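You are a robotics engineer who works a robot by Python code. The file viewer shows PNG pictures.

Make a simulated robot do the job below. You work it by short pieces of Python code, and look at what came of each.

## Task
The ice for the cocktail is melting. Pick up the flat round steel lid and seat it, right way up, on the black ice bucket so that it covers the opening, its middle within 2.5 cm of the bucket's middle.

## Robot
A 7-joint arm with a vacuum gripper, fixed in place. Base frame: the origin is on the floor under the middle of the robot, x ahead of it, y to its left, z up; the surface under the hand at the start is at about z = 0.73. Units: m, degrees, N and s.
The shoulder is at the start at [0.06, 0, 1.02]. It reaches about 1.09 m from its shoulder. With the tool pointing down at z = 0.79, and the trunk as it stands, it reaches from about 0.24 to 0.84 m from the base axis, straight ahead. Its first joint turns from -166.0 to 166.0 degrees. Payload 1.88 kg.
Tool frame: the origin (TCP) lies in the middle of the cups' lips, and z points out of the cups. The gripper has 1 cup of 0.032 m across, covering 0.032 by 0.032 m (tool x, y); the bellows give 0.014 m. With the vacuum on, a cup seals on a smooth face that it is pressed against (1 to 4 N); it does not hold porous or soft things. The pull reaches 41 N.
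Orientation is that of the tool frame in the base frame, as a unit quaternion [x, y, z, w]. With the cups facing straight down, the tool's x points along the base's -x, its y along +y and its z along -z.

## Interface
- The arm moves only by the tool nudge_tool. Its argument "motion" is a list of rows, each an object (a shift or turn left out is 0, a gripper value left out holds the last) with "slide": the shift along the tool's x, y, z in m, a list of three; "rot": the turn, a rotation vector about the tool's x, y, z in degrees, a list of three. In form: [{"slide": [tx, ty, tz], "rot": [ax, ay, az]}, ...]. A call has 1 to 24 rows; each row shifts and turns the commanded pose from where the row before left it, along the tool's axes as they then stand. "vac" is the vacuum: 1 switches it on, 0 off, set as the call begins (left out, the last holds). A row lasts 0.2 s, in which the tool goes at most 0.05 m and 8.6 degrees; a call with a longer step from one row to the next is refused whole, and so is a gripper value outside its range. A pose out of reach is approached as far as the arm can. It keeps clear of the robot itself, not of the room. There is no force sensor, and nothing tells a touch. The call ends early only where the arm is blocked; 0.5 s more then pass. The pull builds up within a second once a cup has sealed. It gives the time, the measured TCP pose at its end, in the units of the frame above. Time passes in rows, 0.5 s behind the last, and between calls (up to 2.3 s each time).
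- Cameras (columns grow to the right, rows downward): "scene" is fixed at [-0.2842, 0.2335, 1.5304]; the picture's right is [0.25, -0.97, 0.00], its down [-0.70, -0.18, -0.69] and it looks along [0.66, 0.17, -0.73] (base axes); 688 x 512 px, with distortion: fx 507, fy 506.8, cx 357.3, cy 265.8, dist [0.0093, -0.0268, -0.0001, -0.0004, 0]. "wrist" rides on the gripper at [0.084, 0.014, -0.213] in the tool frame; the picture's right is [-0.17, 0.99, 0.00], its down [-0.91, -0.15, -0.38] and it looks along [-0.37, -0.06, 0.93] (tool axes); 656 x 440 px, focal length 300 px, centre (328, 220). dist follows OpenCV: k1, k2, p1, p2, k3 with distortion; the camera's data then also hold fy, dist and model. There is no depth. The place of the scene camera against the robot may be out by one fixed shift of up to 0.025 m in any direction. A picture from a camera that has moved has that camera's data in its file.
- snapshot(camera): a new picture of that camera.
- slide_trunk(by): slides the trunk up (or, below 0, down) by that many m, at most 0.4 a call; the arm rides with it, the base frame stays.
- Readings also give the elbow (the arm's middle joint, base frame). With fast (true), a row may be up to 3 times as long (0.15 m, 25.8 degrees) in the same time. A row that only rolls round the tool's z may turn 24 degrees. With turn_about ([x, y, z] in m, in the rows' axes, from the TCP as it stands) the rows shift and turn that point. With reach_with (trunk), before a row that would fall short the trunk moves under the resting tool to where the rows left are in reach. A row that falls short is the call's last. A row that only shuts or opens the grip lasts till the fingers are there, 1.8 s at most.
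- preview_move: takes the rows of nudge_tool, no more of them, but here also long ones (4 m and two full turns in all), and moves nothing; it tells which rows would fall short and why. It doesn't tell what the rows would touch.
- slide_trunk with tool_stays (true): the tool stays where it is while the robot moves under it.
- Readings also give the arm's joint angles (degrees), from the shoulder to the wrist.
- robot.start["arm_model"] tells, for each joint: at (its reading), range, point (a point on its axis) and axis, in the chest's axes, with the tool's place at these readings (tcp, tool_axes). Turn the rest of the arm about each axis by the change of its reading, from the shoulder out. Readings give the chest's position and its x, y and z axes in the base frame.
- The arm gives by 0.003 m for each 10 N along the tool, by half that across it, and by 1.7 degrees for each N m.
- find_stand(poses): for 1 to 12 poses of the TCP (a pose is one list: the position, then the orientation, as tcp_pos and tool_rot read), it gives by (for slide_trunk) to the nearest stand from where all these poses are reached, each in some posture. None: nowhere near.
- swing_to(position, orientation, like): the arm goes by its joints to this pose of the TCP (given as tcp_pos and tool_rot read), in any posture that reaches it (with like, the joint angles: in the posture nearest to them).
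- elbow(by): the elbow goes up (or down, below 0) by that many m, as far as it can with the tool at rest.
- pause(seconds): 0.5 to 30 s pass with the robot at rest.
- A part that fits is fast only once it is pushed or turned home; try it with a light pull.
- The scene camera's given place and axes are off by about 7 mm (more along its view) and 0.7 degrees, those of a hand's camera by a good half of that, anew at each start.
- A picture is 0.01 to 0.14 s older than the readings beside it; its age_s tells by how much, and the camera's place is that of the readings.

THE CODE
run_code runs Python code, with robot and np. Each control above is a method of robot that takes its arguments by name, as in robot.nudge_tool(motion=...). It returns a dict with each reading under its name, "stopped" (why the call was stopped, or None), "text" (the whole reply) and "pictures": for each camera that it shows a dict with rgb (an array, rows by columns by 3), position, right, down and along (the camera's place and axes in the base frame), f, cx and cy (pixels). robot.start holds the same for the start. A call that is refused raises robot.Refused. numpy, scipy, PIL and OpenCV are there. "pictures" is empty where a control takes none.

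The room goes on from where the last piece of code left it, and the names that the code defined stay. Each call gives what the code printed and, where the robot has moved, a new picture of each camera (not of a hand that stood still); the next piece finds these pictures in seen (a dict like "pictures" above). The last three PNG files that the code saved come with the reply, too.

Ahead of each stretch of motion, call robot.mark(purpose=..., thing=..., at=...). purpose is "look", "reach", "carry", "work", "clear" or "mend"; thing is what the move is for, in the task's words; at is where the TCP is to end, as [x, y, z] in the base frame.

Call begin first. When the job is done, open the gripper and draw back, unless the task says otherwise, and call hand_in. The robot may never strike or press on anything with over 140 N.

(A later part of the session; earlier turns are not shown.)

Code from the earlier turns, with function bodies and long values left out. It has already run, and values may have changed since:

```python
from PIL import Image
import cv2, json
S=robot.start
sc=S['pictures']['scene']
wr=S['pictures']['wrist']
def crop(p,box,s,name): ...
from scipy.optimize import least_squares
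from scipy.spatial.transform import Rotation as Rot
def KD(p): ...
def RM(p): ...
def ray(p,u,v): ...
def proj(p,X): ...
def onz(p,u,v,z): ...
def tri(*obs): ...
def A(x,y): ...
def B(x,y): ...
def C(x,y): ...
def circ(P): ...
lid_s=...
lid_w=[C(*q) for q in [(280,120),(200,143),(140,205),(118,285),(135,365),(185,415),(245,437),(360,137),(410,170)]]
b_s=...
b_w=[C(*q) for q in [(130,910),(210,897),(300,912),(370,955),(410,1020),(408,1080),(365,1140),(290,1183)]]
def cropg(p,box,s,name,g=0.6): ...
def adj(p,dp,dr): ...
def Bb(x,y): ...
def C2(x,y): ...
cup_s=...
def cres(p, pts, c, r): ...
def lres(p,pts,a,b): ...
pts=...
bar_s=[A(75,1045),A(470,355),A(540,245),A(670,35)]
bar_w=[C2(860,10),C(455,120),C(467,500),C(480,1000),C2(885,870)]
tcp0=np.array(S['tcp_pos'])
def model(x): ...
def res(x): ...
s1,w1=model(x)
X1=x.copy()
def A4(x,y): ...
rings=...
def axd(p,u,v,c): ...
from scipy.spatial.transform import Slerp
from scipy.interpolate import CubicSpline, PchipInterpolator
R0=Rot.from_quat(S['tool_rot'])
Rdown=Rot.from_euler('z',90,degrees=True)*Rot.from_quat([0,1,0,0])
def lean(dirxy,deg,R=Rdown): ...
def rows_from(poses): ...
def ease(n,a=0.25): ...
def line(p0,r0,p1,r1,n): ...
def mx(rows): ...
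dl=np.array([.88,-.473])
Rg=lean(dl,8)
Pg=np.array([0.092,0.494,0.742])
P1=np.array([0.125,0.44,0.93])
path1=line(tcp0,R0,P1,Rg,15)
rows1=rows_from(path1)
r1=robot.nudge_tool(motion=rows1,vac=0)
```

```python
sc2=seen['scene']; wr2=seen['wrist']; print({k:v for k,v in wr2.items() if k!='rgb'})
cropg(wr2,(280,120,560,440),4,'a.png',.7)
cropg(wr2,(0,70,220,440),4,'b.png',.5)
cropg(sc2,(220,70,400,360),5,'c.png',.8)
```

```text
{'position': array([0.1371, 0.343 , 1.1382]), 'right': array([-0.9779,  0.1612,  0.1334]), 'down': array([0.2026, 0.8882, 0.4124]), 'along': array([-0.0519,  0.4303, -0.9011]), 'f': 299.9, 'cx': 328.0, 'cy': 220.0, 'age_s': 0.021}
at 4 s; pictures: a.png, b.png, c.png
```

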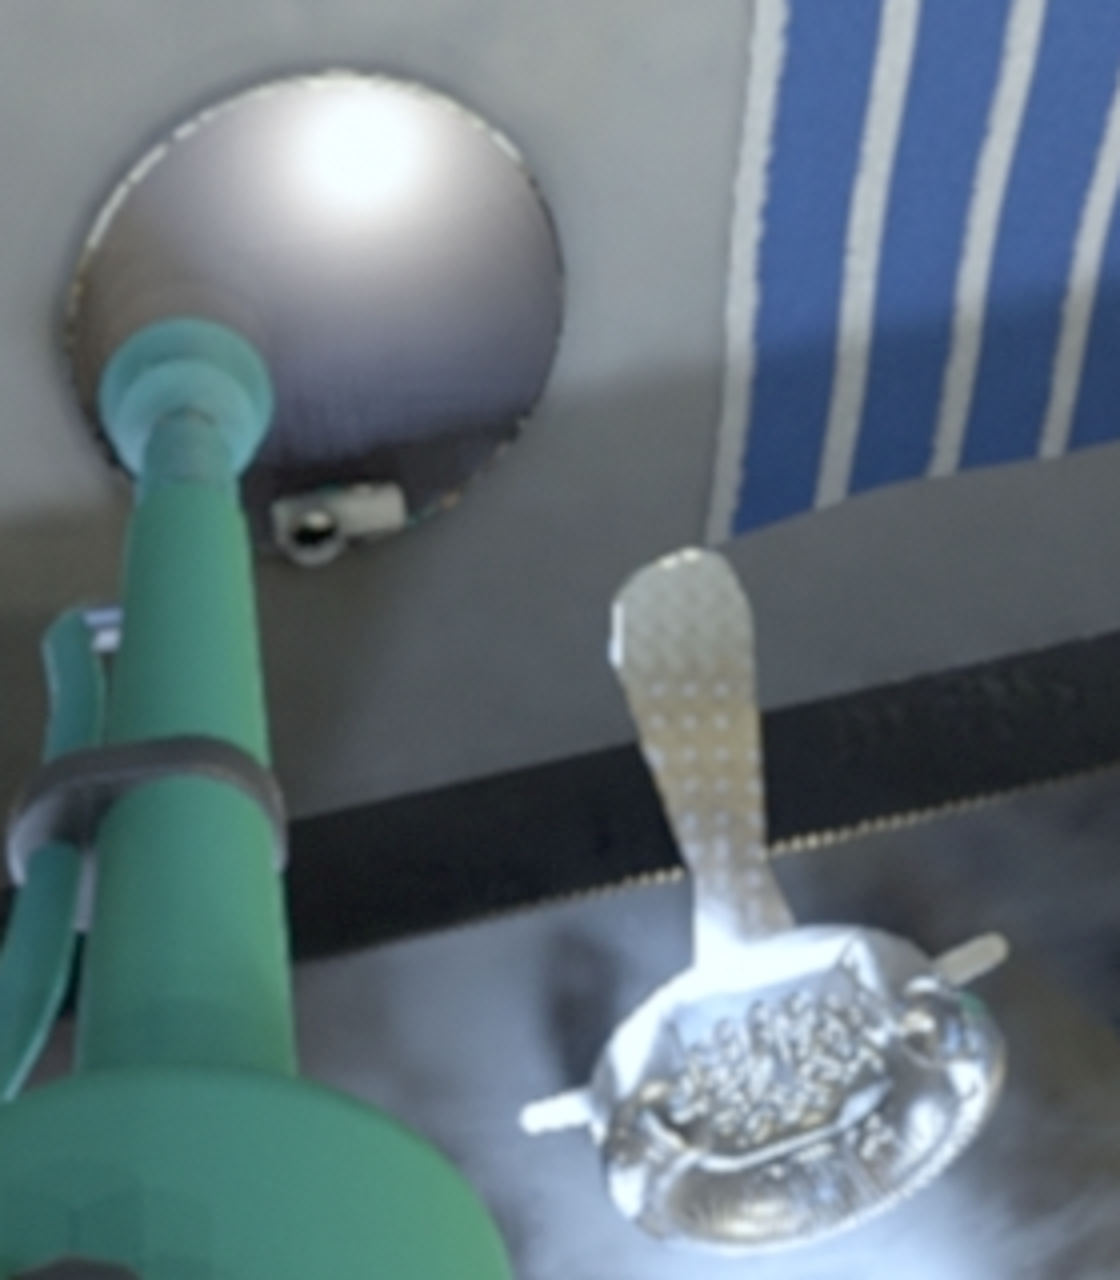

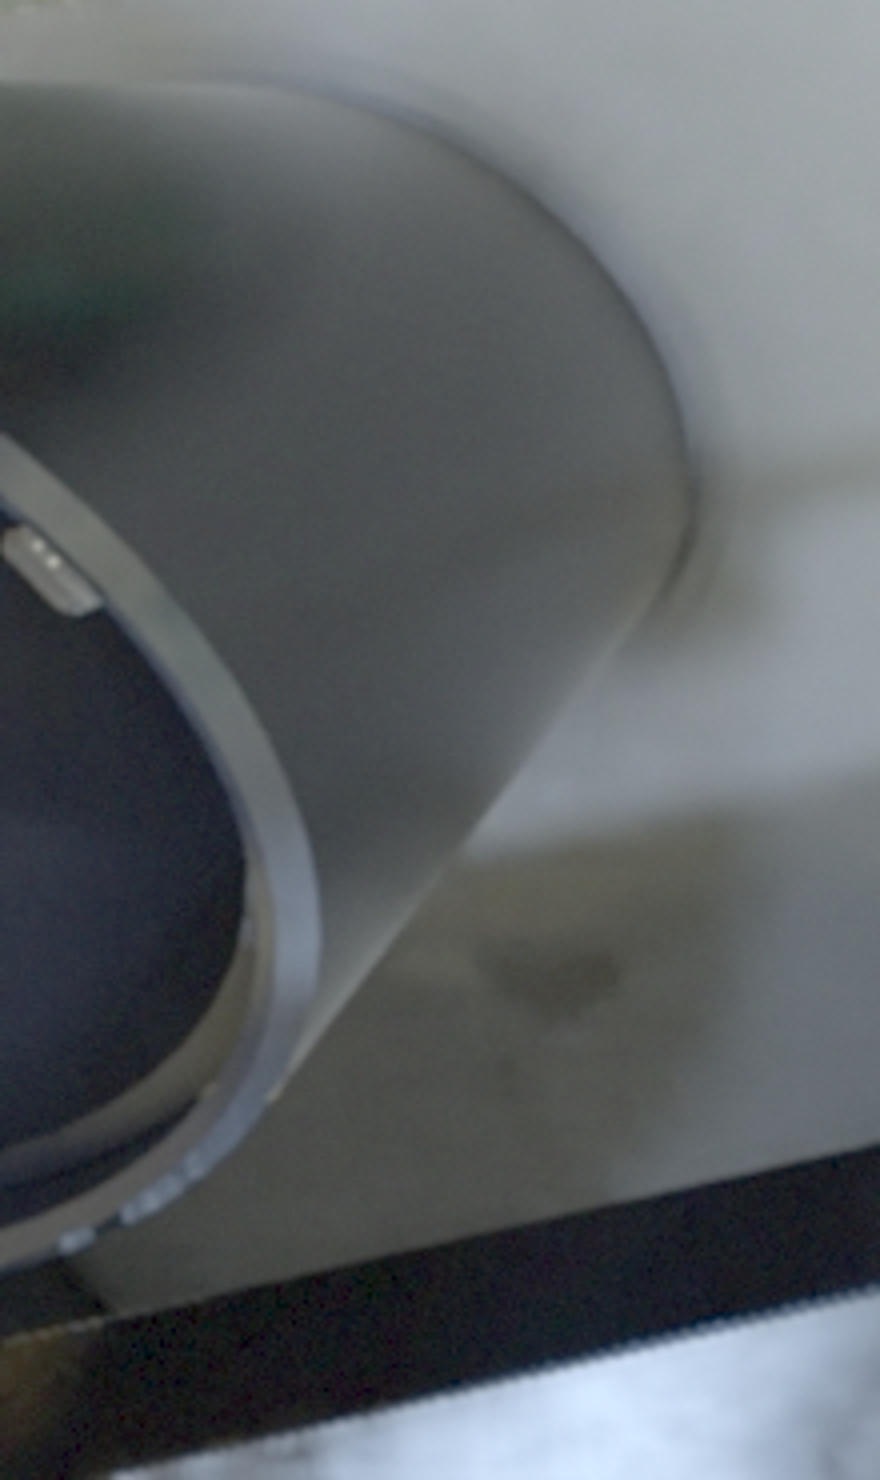

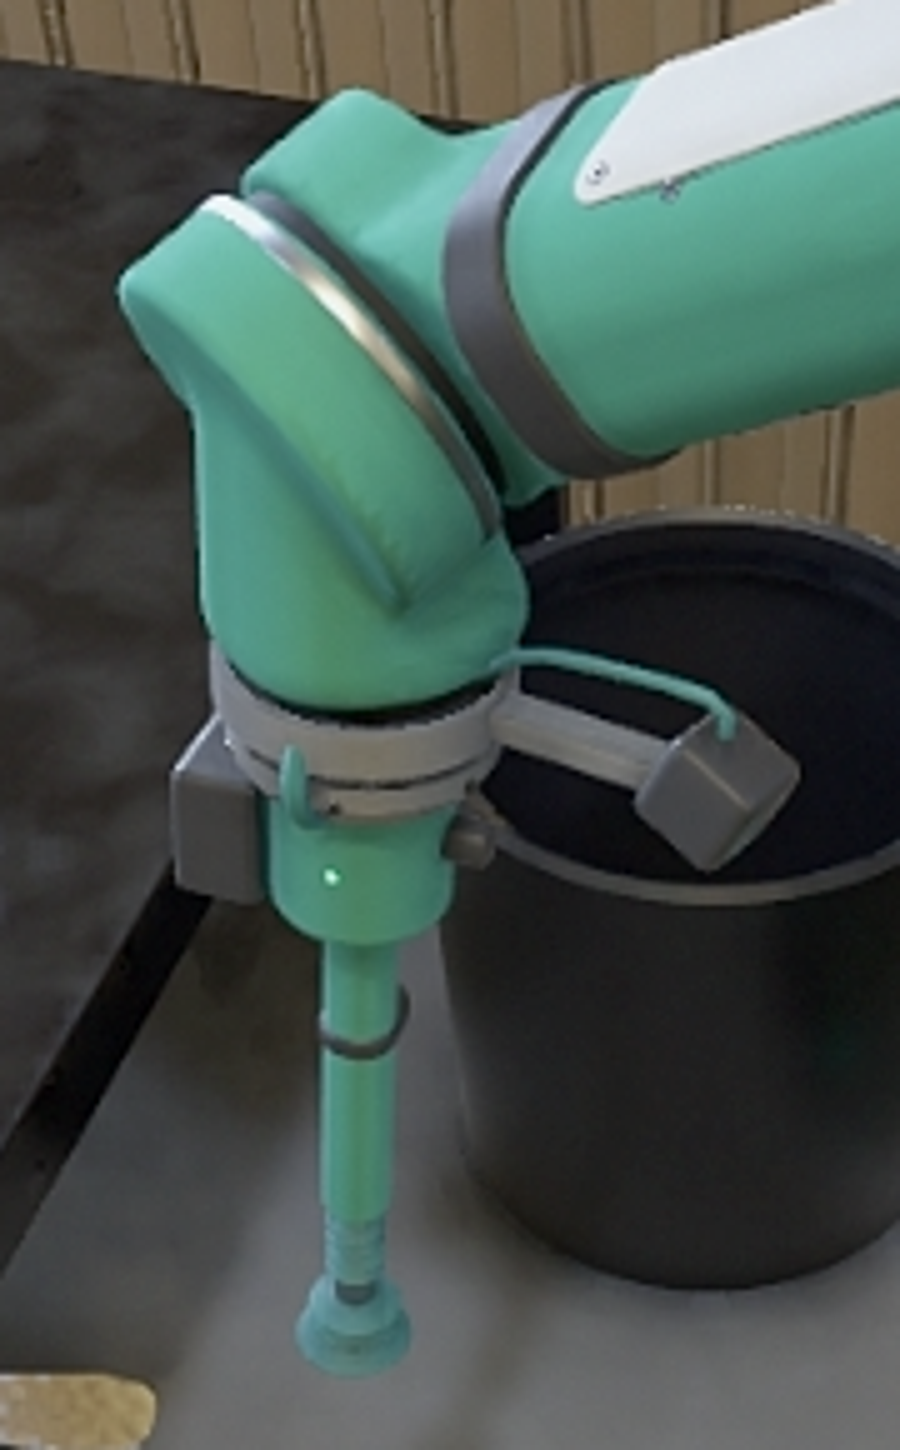

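```python
def mk(x0,y0,s): return lambda x,y:(x0+(x+.5)/s-.5,y0+(y+.5)/s-.5)
a2=mk(280,120,4); b2=mk(0,70,4); c2=mk(220,70,5)
tcp1=np.array(r1['tcp_pos']); R1=Rot.from_quat(r1['tool_rot'])
def adjw(p,Rt,dp,dr): return adj(p,Rt.apply(dp),Rt.apply(dr))
lid_w2=[a2(*q) for q in [(340,70),(250,88),(170,137),(105,215),(72,300),(75,390),(430,92),(510,150),(555,235),(562,320),(535,410),(465,492)]]
b_w2=[b2(*q) for q in [(5,433),(100,520),(200,645),(275,775),(315,890),(319,980),(290,1070),(220,1165),(130,1225),(20,1268)]]
bb_w2=[b2(*q) for q in [(330,95),(450,143),(560,220),(640,320),(683,420),(692,510)]]
bb_s=[B(*q) for q in [(200,790),(260,845),(340,878),(420,888),(500,875),(570,840),(625,785)]]
bar_w2=[a2(305,962),a2(660,878),a2(800,843),a2(1110,765),b2(120,1472),b2(500,1378),b2(870,1287)]
cup_s2=[c2(*q) for q in [(297,1335),(305,1358),(328,1373),(355,1377),(385,1370),(405,1352),(411,1332)]]
pts2=[a2(665,560),a2(1003,940),None,a2(523,1120),a2(313,535)]
def cres3(p,pts,c,r,Rt):
    th=np.linspace(0,2*np.pi,721); P=proj(p,c+Rt.apply(np.c_[r*np.cos(th),r*np.sin(th),np.zeros(721)]))
    out=[]
    for q in np.array(pts):
        i=np.argmin(((P[:-1]-q)**2).sum(1)); t=P[i+1]-P[i]; t/=np.linalg.norm(t); e=q-P[i]; out.append(t[0]*e[1]-t[1]*e[0])
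    return np.array(out)
def res2(x):
    s=adj(sc,x[0:3],x[3:6]); w=adjw(wr,R0,x[6:9],x[9:12]); w2=adj(adjw(wr2,R1,x[6:9],x[9:12]),x[43:46],x[46:49])
    r=[x[0:3]/0.015,x[3:6]/np.radians(.5),x[6:9]/0.003,x[9:12]/np.radians(.3),x[43:46]/0.001,x[46:49]/np.radians(.15)]
    r+=[cres(s,cup_s,tcp0+x[12:15],0.016)/0.7,x[12:15]/0.001,cres3(s,cup_s2,tcp1+x[43:46],0.016,R1)/.7]
    r+=[cres(s,lid_s,x[15:18],x[18]),cres(w,lid_w,x[15:18],x[18]),cres(w2,lid_w2,x[15:18],x[18])]
    r+=[cres(s,b_s,x[19:22],x[22]),cres(w,b_w,x[19:22],x[22]),cres(w2,b_w2,x[19:22],x[22])]
    cb=[x[19],x[20],x[41]]; r+=[cres(s,bb_s,cb,x[42]),cres(w2,bb_w2,cb,x[42]),[(x[41]-.733)/.01]]
    for i,(a,b) in enumerate(pts):
        X=x[23+3*i:26+3*i]; r+=[(proj(s,X)[0]-a)/1.2,(proj(w,X)[0]-b)/1.2]
        if pts2[i]: r+=[(proj(w2,X)[0]-pts2[i])/2.5]
    a=[-.2,x[38],x[40]];b=[.5,x[39],x[40]]; r+=[lres(s,bar_s,a,b),lres(w,bar_w,a,b),lres(w2,bar_w2,a,b)]
    r+=[(proj(w,tcp0+x[12:15])[0]-C2(654,438))/1.0]
    return np.concatenate(r)
x0=np.r_[X1,.73,.1,np.zeros(6)]; x0[6:12]=0
o=least_squares(res2,x0,x_scale=0.01,loss='soft_l1'); x=o.x; X2=x.copy()
sd=np.sqrt(np.diag(np.linalg.inv(o.jac.T@o.jac)))
print(o.cost,len(o.fun),np.abs(o.fun).max())
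for n,a,b in [('sc',0,6),('wr',6,12),('tcp',12,15),('lid',15,19),('bucket',19,23),('tip',23,26),('p1',26,29),('p2',29,32),('p3',32,35),('knob',35,38),('bar',38,41),('bb',41,43),('w2',43,49)]: print(n,x[a:b],sd[a:b])
s2=adj(sc,x[0:3],x[3:6]); w2=adj(adjw(wr2,R1,x[6:9],x[9:12]),x[43:46],x[46:49])
zt=x[25]
print('handle',[onz(w2,*a2(*q),zt) for q in [(700,550),(615,600),(612,660),(690,870),(750,610),(768,850)]])
up=R1.apply([0,0,-1.])
def axd2(p,u,v,c,a):
    o,d=ray(p,u,v); n=np.cross(d,a); n/=np.linalg.norm(n); t=np.linalg.lstsq(np.c_[d,-a],c-o,rcond=None)[0]; return round((o-c)@n,4),round(t[1],3)
for q in [(120,290),(195,420),(203,600),(212,660),(172,770),(176,880),(528,600),(800,775),(710,868)]: print(q,axd2(s2,*c2(*q),tcp1,up))
```

```text
19.380343854229185 169 1.6716255332786734
sc [ 0.0223  0.0087 -0.0026 -0.0024 -0.0017 -0.0003] [0.0017 0.002  0.0025 0.0033 0.0028 0.0045]
wr [ 0.0009 -0.0007 -0.0027 -0.0068 -0.001   0.0014] [0.0011 0.0014 0.0012 0.0033 0.0024 0.0043]
tcp [-0.0001 -0.0001  0.0001] [0.0008 0.0008 0.0009]
lid [0.0601 0.5171 0.7387 0.0931] [0.0017 0.0014 0.0032 0.0005]
bucket [0.3973 0.4048 0.9557 0.1058] [0.0028 0.0019 0.0029 0.0007]
tip [0.0531 0.4643 0.9802] [0.0017 0.0015 0.0028]
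p1 [-0.022   0.5826  0.9814] [0.0018 0.0018 0.0027]
p2 [-0.0085  0.6421  0.9871] [0.0052 0.0083 0.0126]
p3 [0.0844 0.6024 0.9801] [0.0022 0.0022 0.003 ]
knob [0.0778 0.5876 0.7616] [0.0031 0.0034 0.0072]
bar [0.5426 0.5376 0.9791] [0.0019 0.003  0.0024]
bb [0.7425 0.0986] [0.0043 0.0022]
w2 [-0.0014 -0.     -0.0002 -0.0024 -0.0002 -0.0018] [0.0013 0.0009 0.001  0.0028 0.0024 0.0028]
handle [array([0.047 , 0.4651, 0.9802]), array([0.0621, 0.4714, 0.9802]), array([0.0628, 0.484 , 0.9802]), array([0.0477, 0.5398, 0.9802]), array([0.0375, 0.4801, 0.9802]), array([0.0317, 0.5395, 0.9802])]
(120, 290) (np.float64(-0.0504), np.float64(0.319))
(195, 420) (np.float64(-0.0365), np.float64(0.29))
(203, 600) (np.float64(-0.0361), np.float64(0.245))
(212, 660) (np.float64(-0.0346), np.float64(0.229))
(172, 770) (np.float64(-0.0445), np.float64(0.2))
(176, 880) (np.float64(-0.0448), np.float64(0.167))
(528, 600) (np.float64(0.0356), np.float64(0.248))
(800, 775) (np.float64(0.1014), np.float64(0.215))
(710, 868) (np.float64(0.0835), np.float64(0.182))
at 4 s; pictures: none, as the robot has not moved
```

```python
upg=Rg.apply([0,0,-1.])
Pg=np.array([0.090,0.496,0.739])
P2=Pg+0.028*upg
path2=line(P1,Rg,P2,Rg,8); rows2=rows_from(path2); print(mx(rows2))
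r2=robot.nudge_tool(motion=rows2); print(r2['text'],P2)
```

```text
(np.float64(0.026446182643111552), np.float64(0.0))
t: 6.2
tcp_pos: [0.0956, 0.4945, 0.7672]
tool_rot: [0.705, -0.705, -0.066, 0.021]
joint angles: [-81.2, 12.3, 28.9, 98.4, 0.6, 44.8, -29.9]
elbow: [0.0901, 0.1986, 1.334]
joints allow a turn about the tool's z of: [200.0, -140.0]
trunk travel left (down, up): [-0.463, 0.127]
chest position: [-0.0004, 0.0006, 1.0189]
chest axes: [[1.0, 0.0, 0.0003], [0.0, 1.0, -0.0013], [-0.0003, 0.0013, 1.0]] [0.0934 0.4942 0.7667]
at 6 s; pictures: scene, wrist
```

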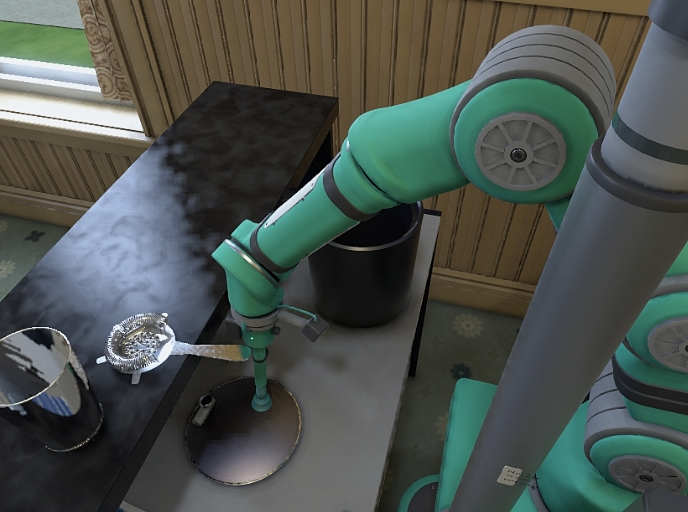

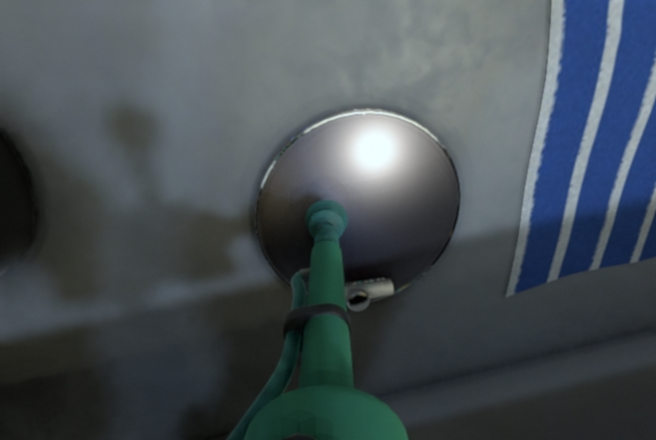

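```python
sc3=seen['scene']; wr3=seen['wrist']; tcp2=np.array(r2['tcp_pos']); R2=Rot.from_quat(r2['tool_rot'])
w3=adjw(wr3,R2,X2[6:9],X2[9:12])
def overlay(p,cam,box,s,name,curves,g=.7):
    a=(255*(p['rgb']/255.)**g).astype(np.uint8)
    im=np.array(Image.fromarray(a).crop(box).resize(((box[2]-box[0])*s,(box[3]-box[1])*s),Image.BICUBIC))
    for P,col in curves:
        for q in proj(cam,P):
            cv2.circle(im,(int(round((q[0]-box[0]+.5)*s-.5)),int(round((q[1]-box[1]+.5)*s-.5))),2,col,-1)
    Image.fromarray(im).save(name)
def cp(c,r,n=48,R=None):
    th=np.linspace(0,2*np.pi,n,endpoint=False);P=np.c_[r*np.cos(th),r*np.sin(th),np.zeros(n)]
    return np.array(c)+(P if R is None else R.apply(P))
overlay(wr3,w3,(240,90,480,330),5,'a.png',[(cp(X2[15:18],X2[18]),(255,0,0))])
overlay(sc3,s2,(160,230,340,500),5,'b.png',[(cp(X2[15:18],X2[18]),(255,0,0)),(cp(tcp2,.016,12,R2),(255,255,0))])
```

```text
at 6 s; pictures: a.png, b.png
```

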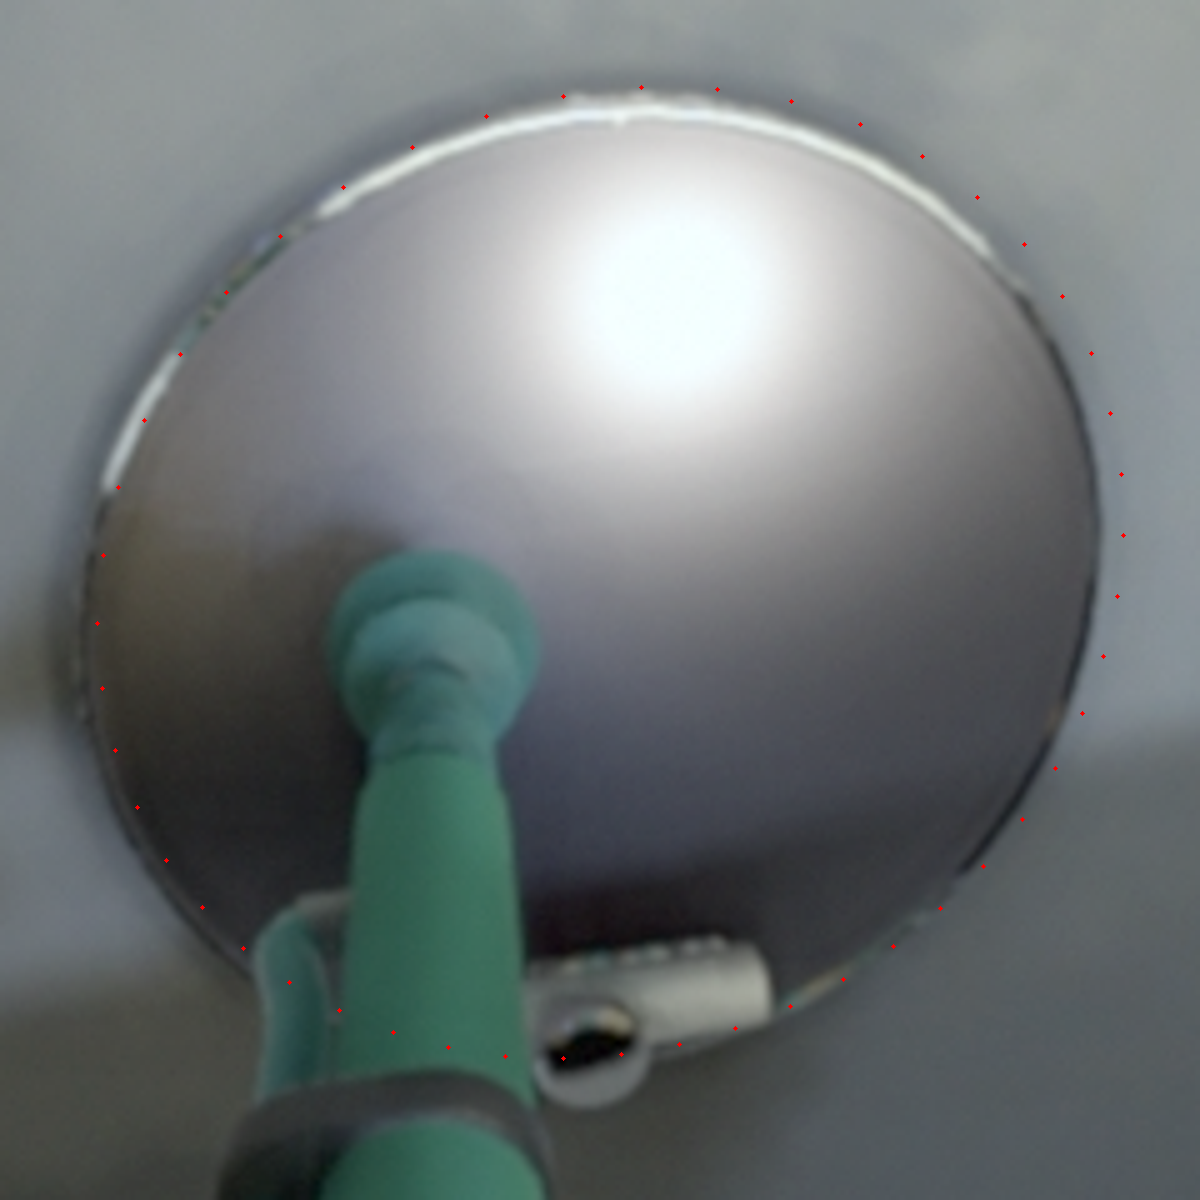

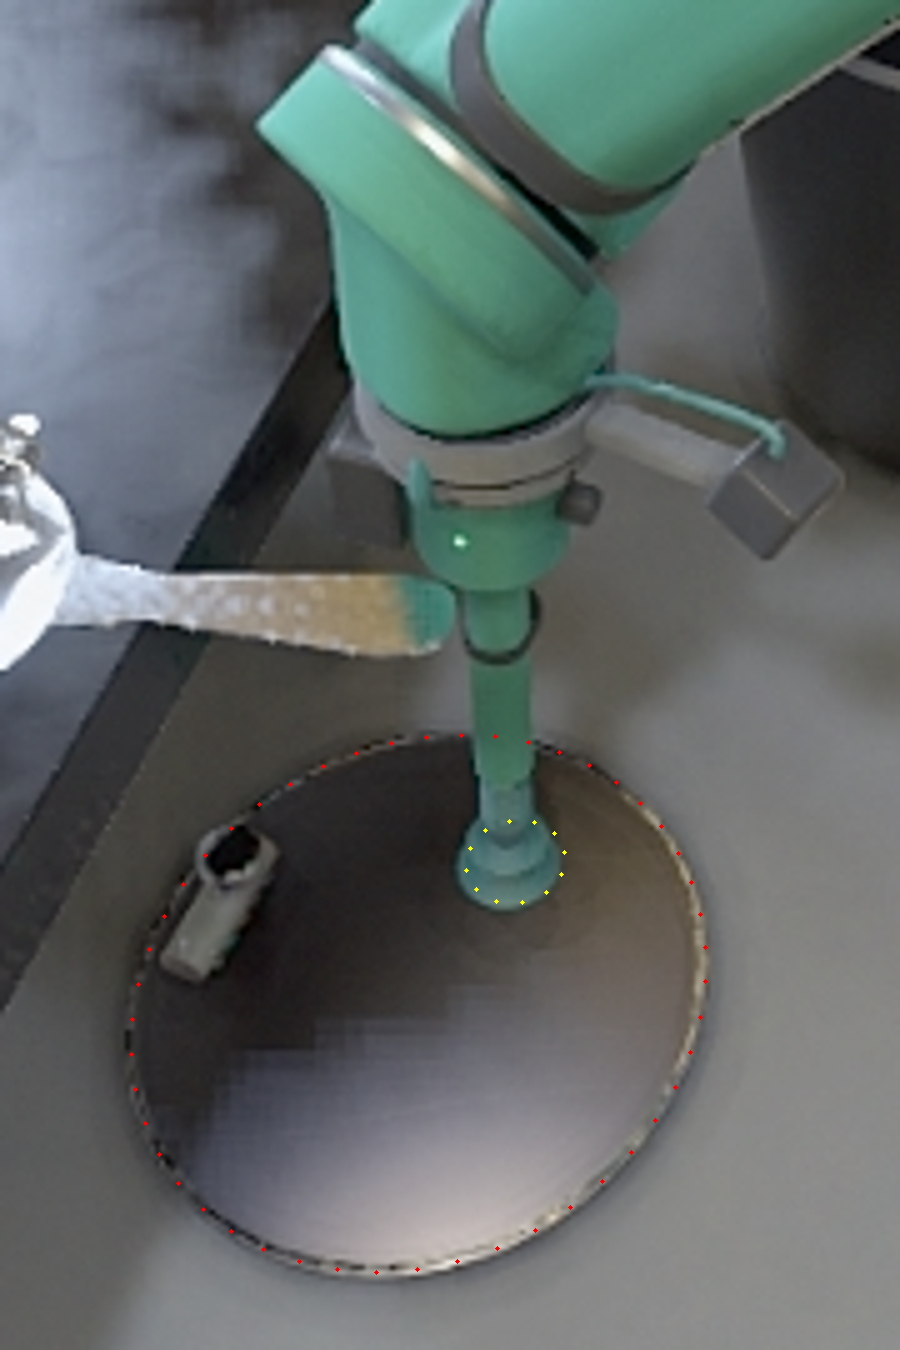

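```python
a3=mk(240,90,5)
lid_w3=[a3(*q) for q in [(640,98),(480,125),(330,202),(200,315),(108,470),(80,630),(100,770),(165,895),(235,968),(800,125),(950,210),(1055,345),(1100,520),(1075,690),(1000,840),(850,975),(700,1048)]]
o=least_squares(lambda y:cres(w3,lid_w3,y,X2[18]),X2[15:18],x_scale=.01); print('lid from close view',o.x,np.abs(o.fun).max())
assert abs(o.x[2]-0.739)<0.004
depth=0.028+0.007+(0.739-o.x[2])*0.5
P3=P2-depth*upg
r3=robot.nudge_tool(motion=rows_from(line(P2,Rg,P3,Rg,5))+[{'slide':[0,0,0],'rot':[0,0,0]}]*2,vac=1); print(r3['text'],P3)
```

```text
lid from close view [0.0639 0.5189 0.7386] 0.9988460450186859
t: 7.6
tcp_pos: [0.0909, 0.4966, 0.7373]
tool_rot: [-0.705, 0.706, 0.064, -0.018]
joint angles: [-82.1, 14.9, 30.8, 97.3, 1.9, 40.5, -28.4]
elbow: [0.0891, 0.2172, 1.3226]
joints allow a turn about the tool's z of: [200.0, -140.0]
trunk travel left (down, up): [-0.463, 0.127]
chest position: [-0.0013, 0.0005, 1.0197]
chest axes: [[1.0, 0.0, 0.0006], [0.0, 1.0, 0.0], [-0.0006, 0.0, 1.0]] [0.0891 0.4965 0.7319]
at 8 s; pictures: scene, wrist
```

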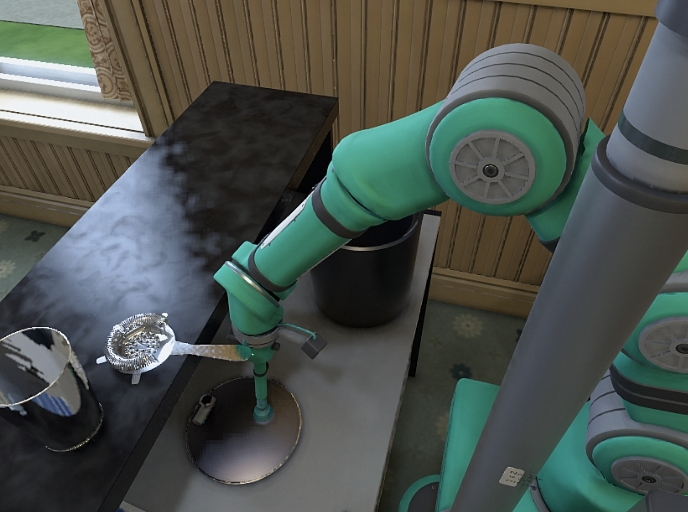

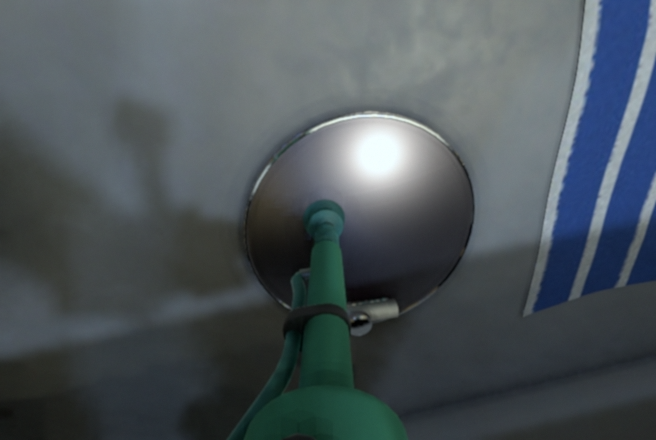

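```python
sc4=seen['scene']; wr4=seen['wrist']; tcp3=np.array(r3['tcp_pos']); R3=Rot.from_quat(r3['tool_rot'])
print({k:v for k,v in r3.items() if k not in('pictures','text')})
w4=adjw(wr4,R3,X2[6:9],X2[9:12])
overlay(wr4,w4,(240,100,480,340),5,'a.png',[(cp([0.0639,0.5189,0.7386],X2[18]),(255,0,0)),(cp(tcp3,.016,12,R3),(255,255,0))])
overlay(sc4,s2,(170,290,330,500),6,'b.png',[(cp(X2[15:18],X2[18]),(255,0,0)),(cp(tcp3,.016,12,R3),(255,255,0))])
```

```text
{'stopped': None, 't': 7.6, 'tcp_pos': [0.0909, 0.4966, 0.7373], 'tool_rot': [-0.705, 0.706, 0.064, -0.018], 'joint angles': [-82.1, 14.9, 30.8, 97.3, 1.9, 40.5, -28.4], 'elbow': [0.0891, 0.2172, 1.3226], "joints allow a turn about the tool's z of": [200.0, -140.0], 'trunk travel left (down, up)': [-0.463, 0.127], 'chest position': [-0.0013, 0.0005, 1.0197], 'chest axes': [[1.0, 0.0, 0.0006], [0.0, 1.0, 0.0], [-0.0006, 0.0, 1.0]]}
at 8 s; pictures: a.png, b.png
```

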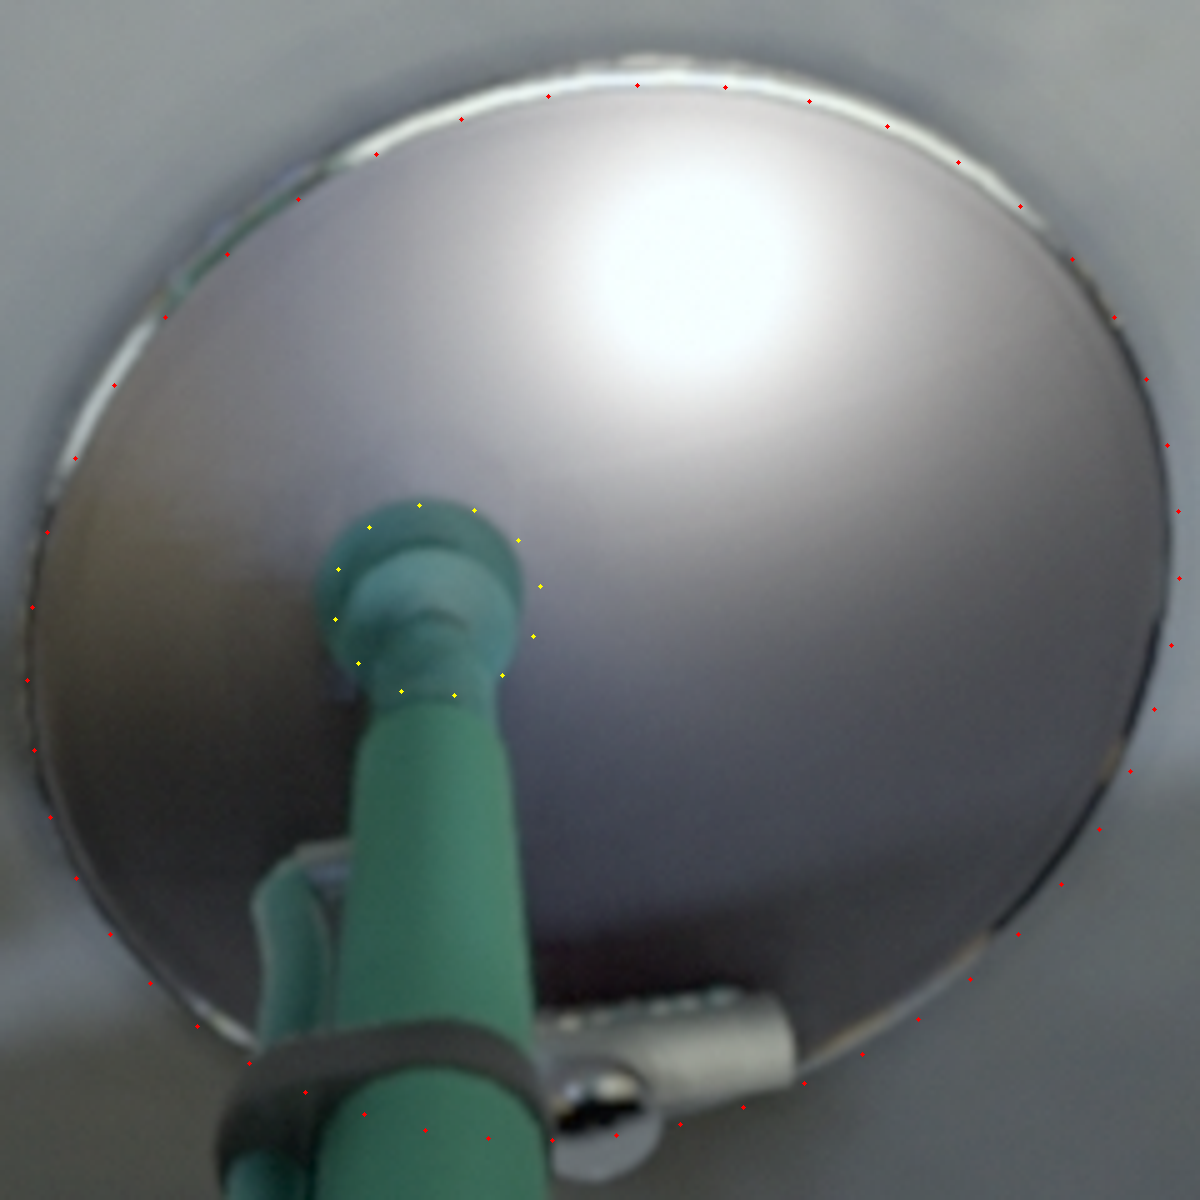

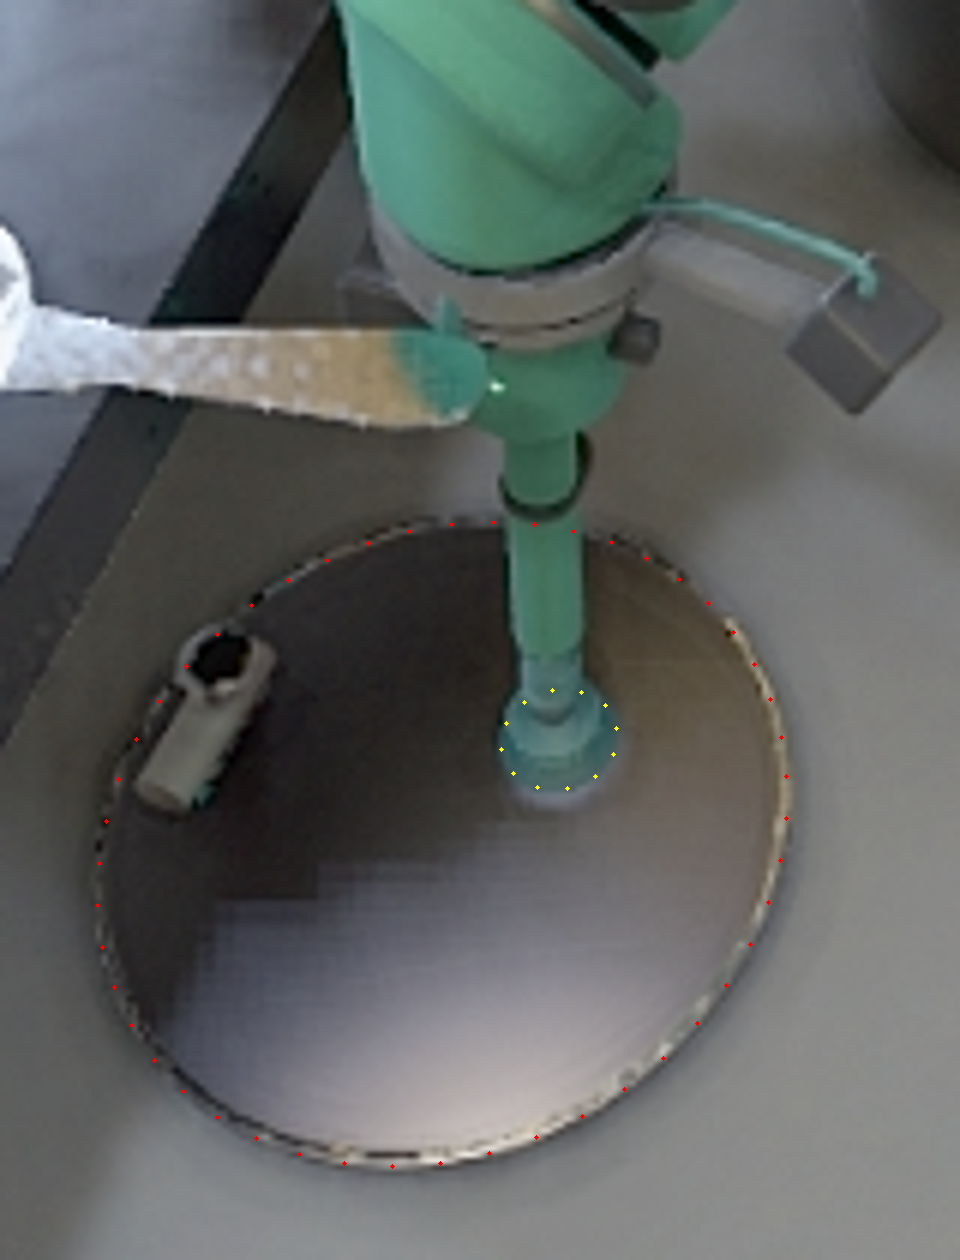

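```python
def spline(Ps,Rs,n,a=.25):
    Ps=np.array(Ps,float); d=np.r_[0,np.cumsum(np.linalg.norm(np.diff(Ps,axis=0),axis=1))]; d/=d[-1]
    f=PchipInterpolator(d,Ps); sl=Slerp(d,Rot.concatenate(Rs))
    return [(f(s),sl(min(1,s))) for s in ease(n,a)]
robot.mark(purpose='carry',thing='steel lid',at=[0.425,0.384,0.95])
P4=np.array([0.102,0.478,0.772])
path4=spline([P3,P3+0.02*upg,P4],[Rg]*3,5)
r4=robot.nudge_tool(motion=rows_from(path4)); print(r4['text'])
```

```text
t: 9.8
tcp_pos: [0.1037, 0.4779, 0.7732]
tool_rot: [0.706, -0.705, -0.066, 0.019]
joint angles: [-80.0, 9.5, 29.5, 101.0, 0.8, 44.1, -31.0]
elbow: [0.0929, 0.1858, 1.344]
joints allow a turn about the tool's z of: [200.0, -140.0]
trunk travel left (down, up): [-0.463, 0.127]
chest position: [-0.0011, 0.0008, 1.0195]
chest axes: [[1.0, 0.0, 0.0005], [0.0, 1.0, -0.0003], [-0.0005, 0.0003, 1.0]]
at 10 s; pictures: scene, wrist
```

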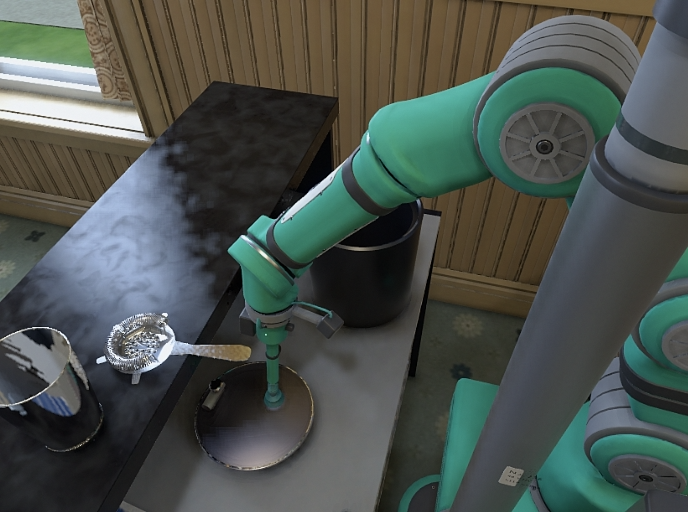

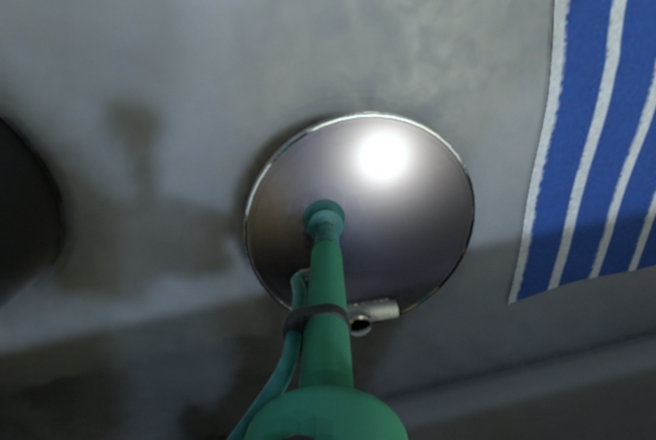

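```python
sc5=seen['scene']; wr5=seen['wrist']; tcp4=np.array(r4['tcp_pos']); R4=Rot.from_quat(r4['tool_rot'])
w5=adjw(wr5,R4,X2[6:9],X2[9:12])
g=tcp4+np.array([-0.027,0.021,-0.002])
overlay(wr5,w5,(240,100,480,340),5,'a.png',[(cp(g,X2[18]),(255,0,0))])
overlay(sc5,s2,(180,345,330,485),8,'b.png',[(cp(g,X2[18]),(255,0,0)),(cp(tcp4,.016,12,R4),(255,255,0))])
overlay(sc,s2,(295,160,435,265),9,'c.png',[(cp(X2[19:22],X2[22]),(255,0,0))],g=.45)
```

```text
at 10 s; pictures: a.png, b.png, c.png
```

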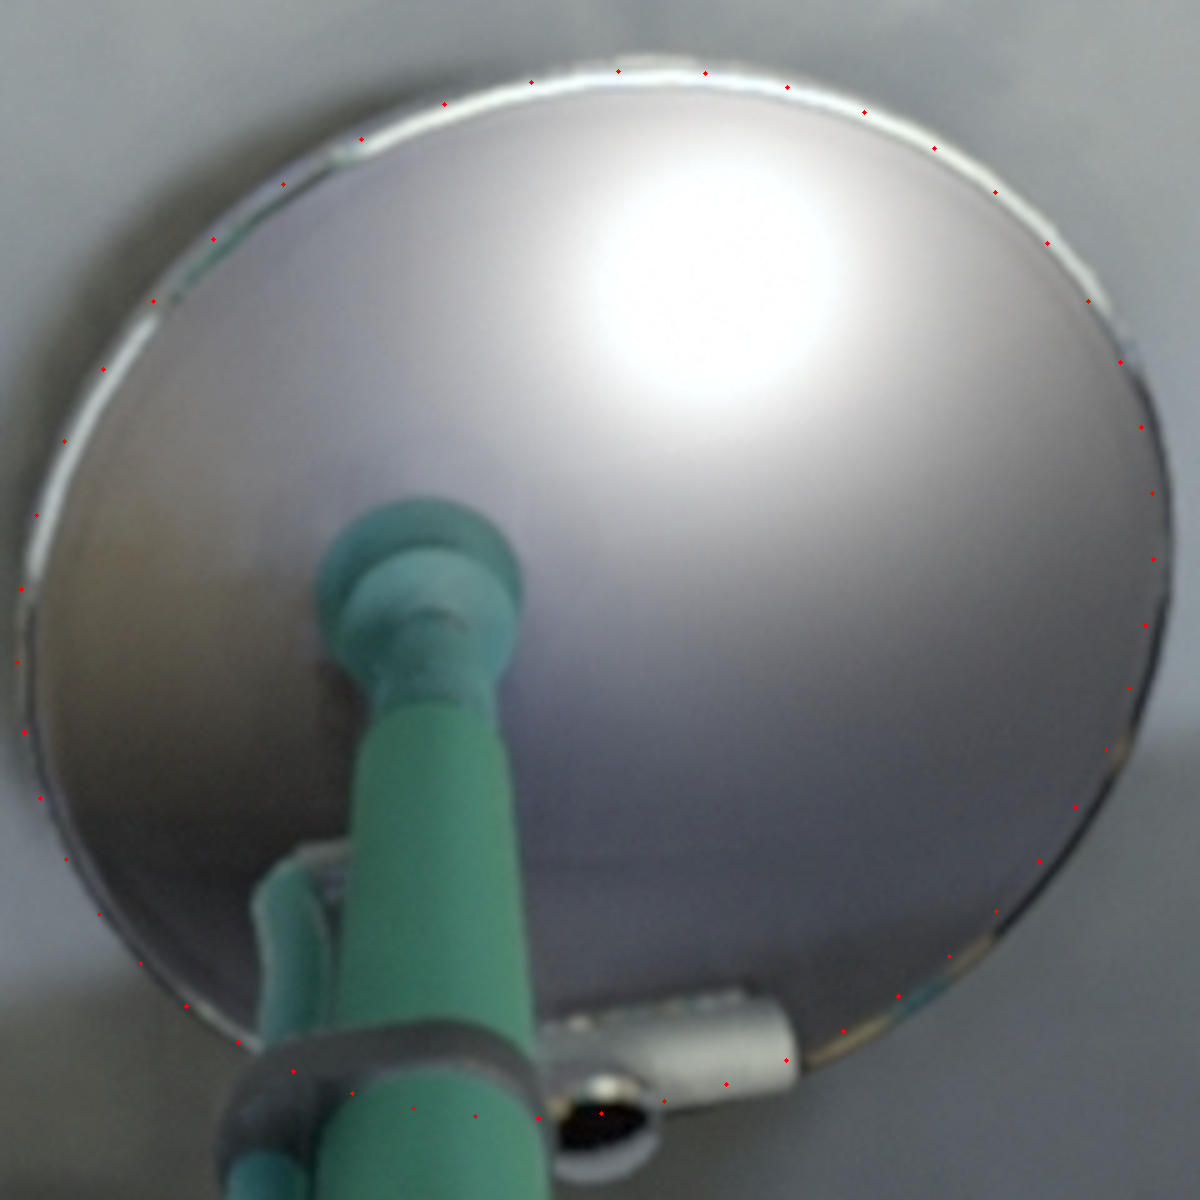

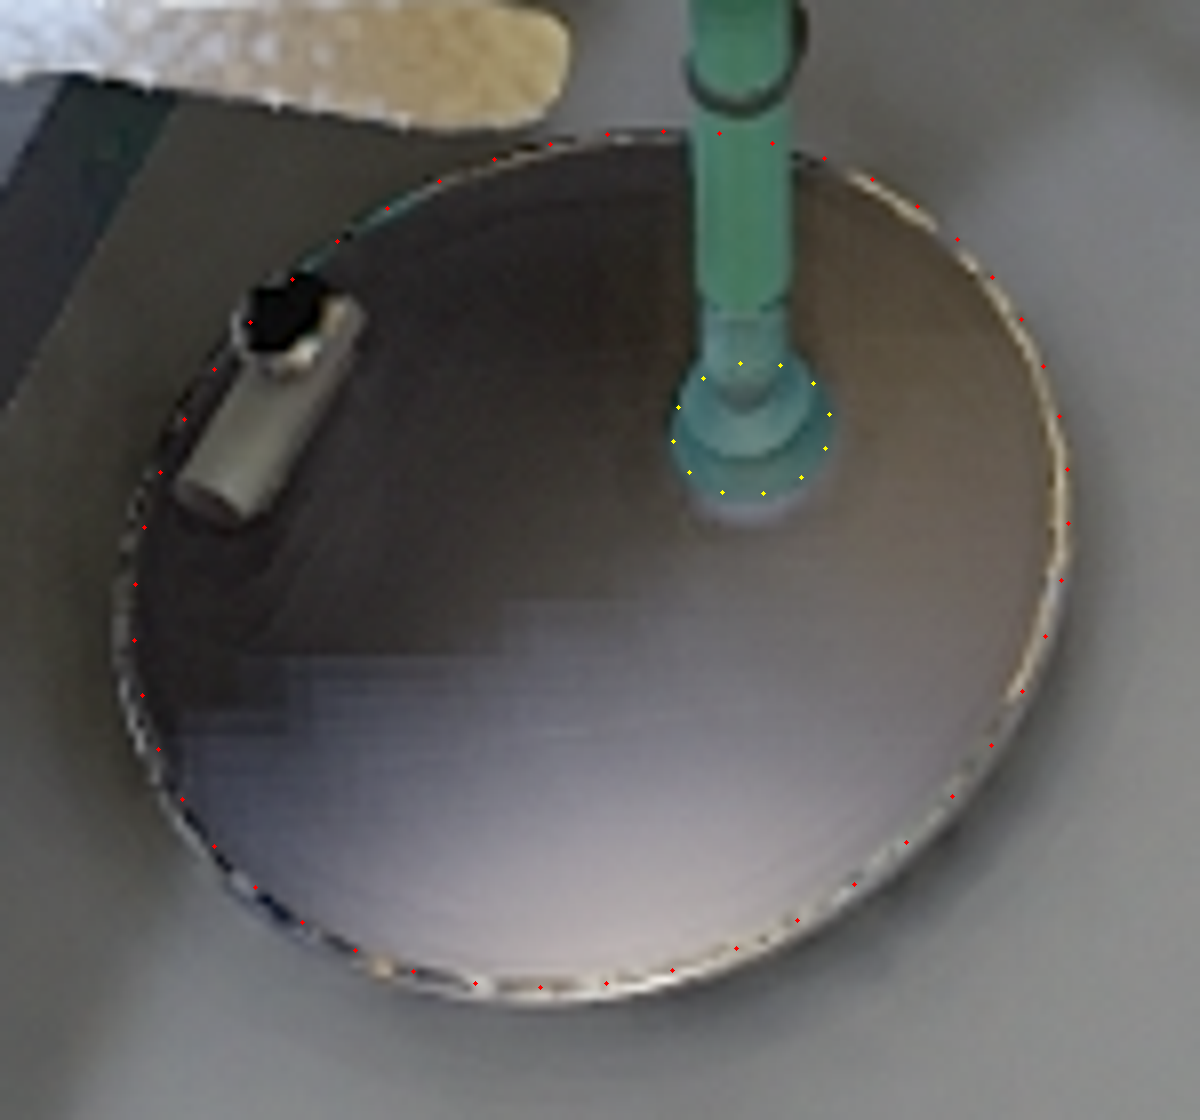

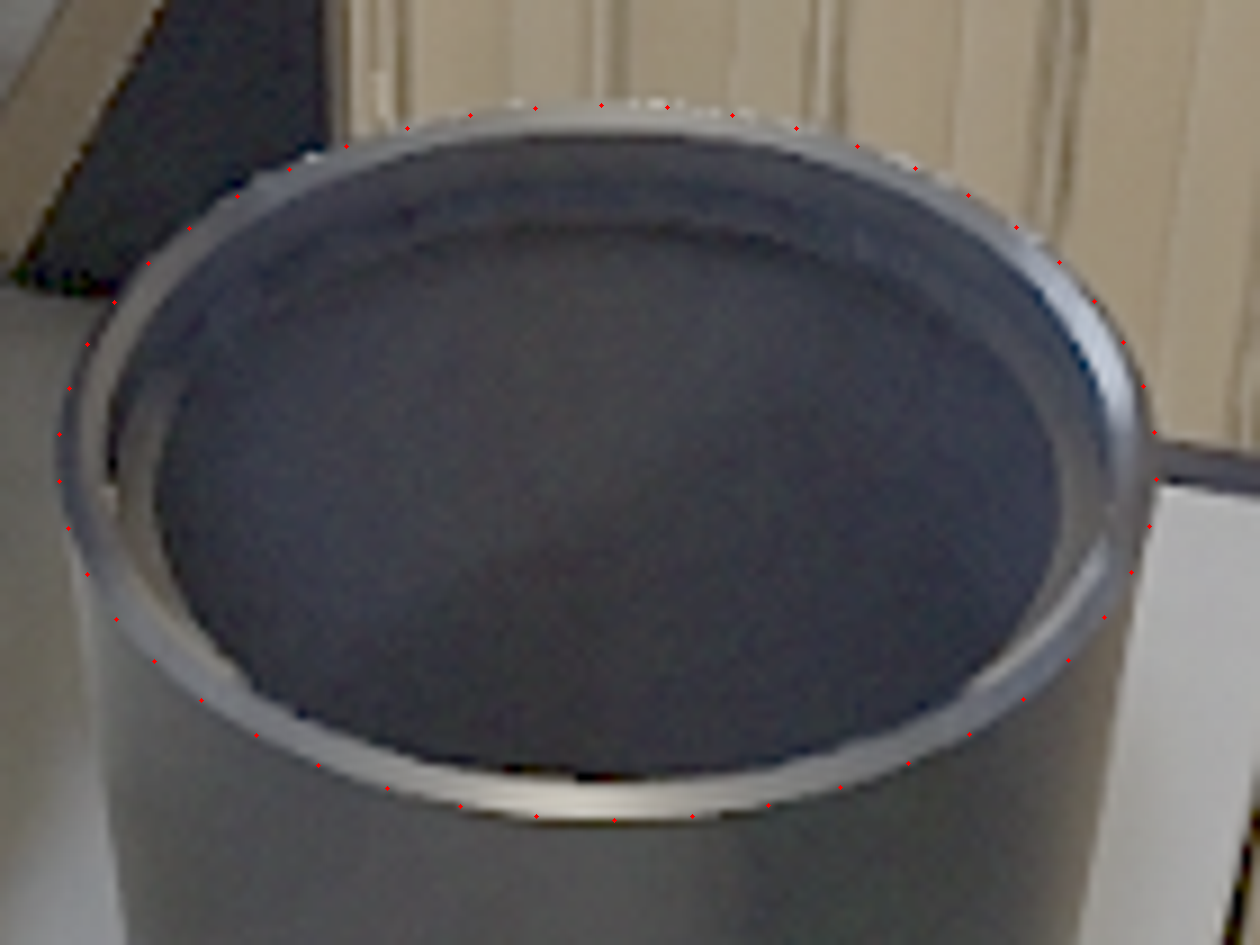

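```python
a5=mk(240,100,5); b5=mk(180,345,8); c5=mk(295,160,9)
lid_w5=[a5(*q) for q in [(660,60),(500,84),(340,148),(200,255),(85,395),(25,590),(30,760),(95,905),(215,1022),(830,88),(990,178),(1115,320),(1172,510),(1148,700),(1075,850),(950,975),(820,1065)]]
lid_s5=[b5(*q) for q in [(640,130),(500,155),(380,208),(200,385),(135,520),(115,640),(150,775),(245,900),(380,980),(540,1004),(700,975),(870,890),(990,765),(1060,610),(1068,480),(1020,315),(930,212),(850,168)]]
def fitlid(obs,c0,r=X2[18]):
    f=lambda y:np.concatenate([cres3(c,p,y[:3],r,Rot.from_rotvec([y[3],y[4],0])) for c,p in obs])
    o=least_squares(f,np.r_[c0,0,0],x_scale=.01); return o.x[:3],np.degrees(o.x[3:]),np.abs(o.fun).max()
for obs in ([(w5,lid_w5)],[(s2,lid_s5)],[(w5,lid_w5),(s2,lid_s5)]):
    c,t,e=fitlid(obs,g); print(c-tcp4,t,e)
inner=[c5(*q) for q in [(610,135),(450,150),(300,205),(170,305),(112,420),(125,560),(250,690),(420,762),(600,782),(780,765),(960,695),(1090,560),(1105,430),(1040,290),(900,190),(760,146)]]
ledge=[c5(*q) for q in [(600,222),(450,240),(300,300),(195,390),(155,490),(175,595),(230,665),(760,237),(900,288),(1010,375),(1060,480),(1045,590),(990,675)]]
o=least_squares(lambda y:cres(s2,inner,[y[0],y[1],X2[21]],y[2]),[.397,.405,.096],x_scale=.01);print('inner',o.x,np.abs(o.fun).max())
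o=least_squares(lambda y:cres(s2,ledge,[X2[19],X2[20],y[0]],y[1]),[.94,.09],x_scale=.01);print('ledge',o.x,np.abs(o.fun).max())
li=[b2(*q) for q in [(245,930),(222,1010),(170,1075),(90,1125),(10,1150)]]
o=least_squares(lambda y:np.r_[cres(s2,ledge,[X2[19],X2[20],y[0]],y[1]),cres(w2,li,[X2[19],X2[20],y[0]],y[1])],[.94,.09],x_scale=.01);print('ledge2',o.x,np.abs(o.fun).max())
for z in (.955,.945): print('tab',onz(w2,*b2(15,540),z)-X2[19:22],onz(w2,*b2(80,610),z)-X2[19:22])
```

```text
[-0.0277  0.0202  0.0004] [0.8869 1.1436] 0.9085953062956037
[-0.0345  0.0168  0.0112] [-0.1071 -0.0843] 0.6685751387571256
[-0.0288  0.0202  0.0001] [ 1.7965 -0.3237] 1.7221746722761717
inner [0.3967 0.4042 0.0967] 0.7727758613784546
ledge [0.94   0.0881] 0.8629272385608526
ledge2 [0.9411 0.0887] 1.713365818661016
tab [-0.0895 -0.0273 -0.0007] [-0.0916 -0.0154 -0.0007]
tab [-0.0803 -0.0254 -0.0107] [-0.0825 -0.0129 -0.0107]
at 10 s; pictures: none, as the robot has not moved
```

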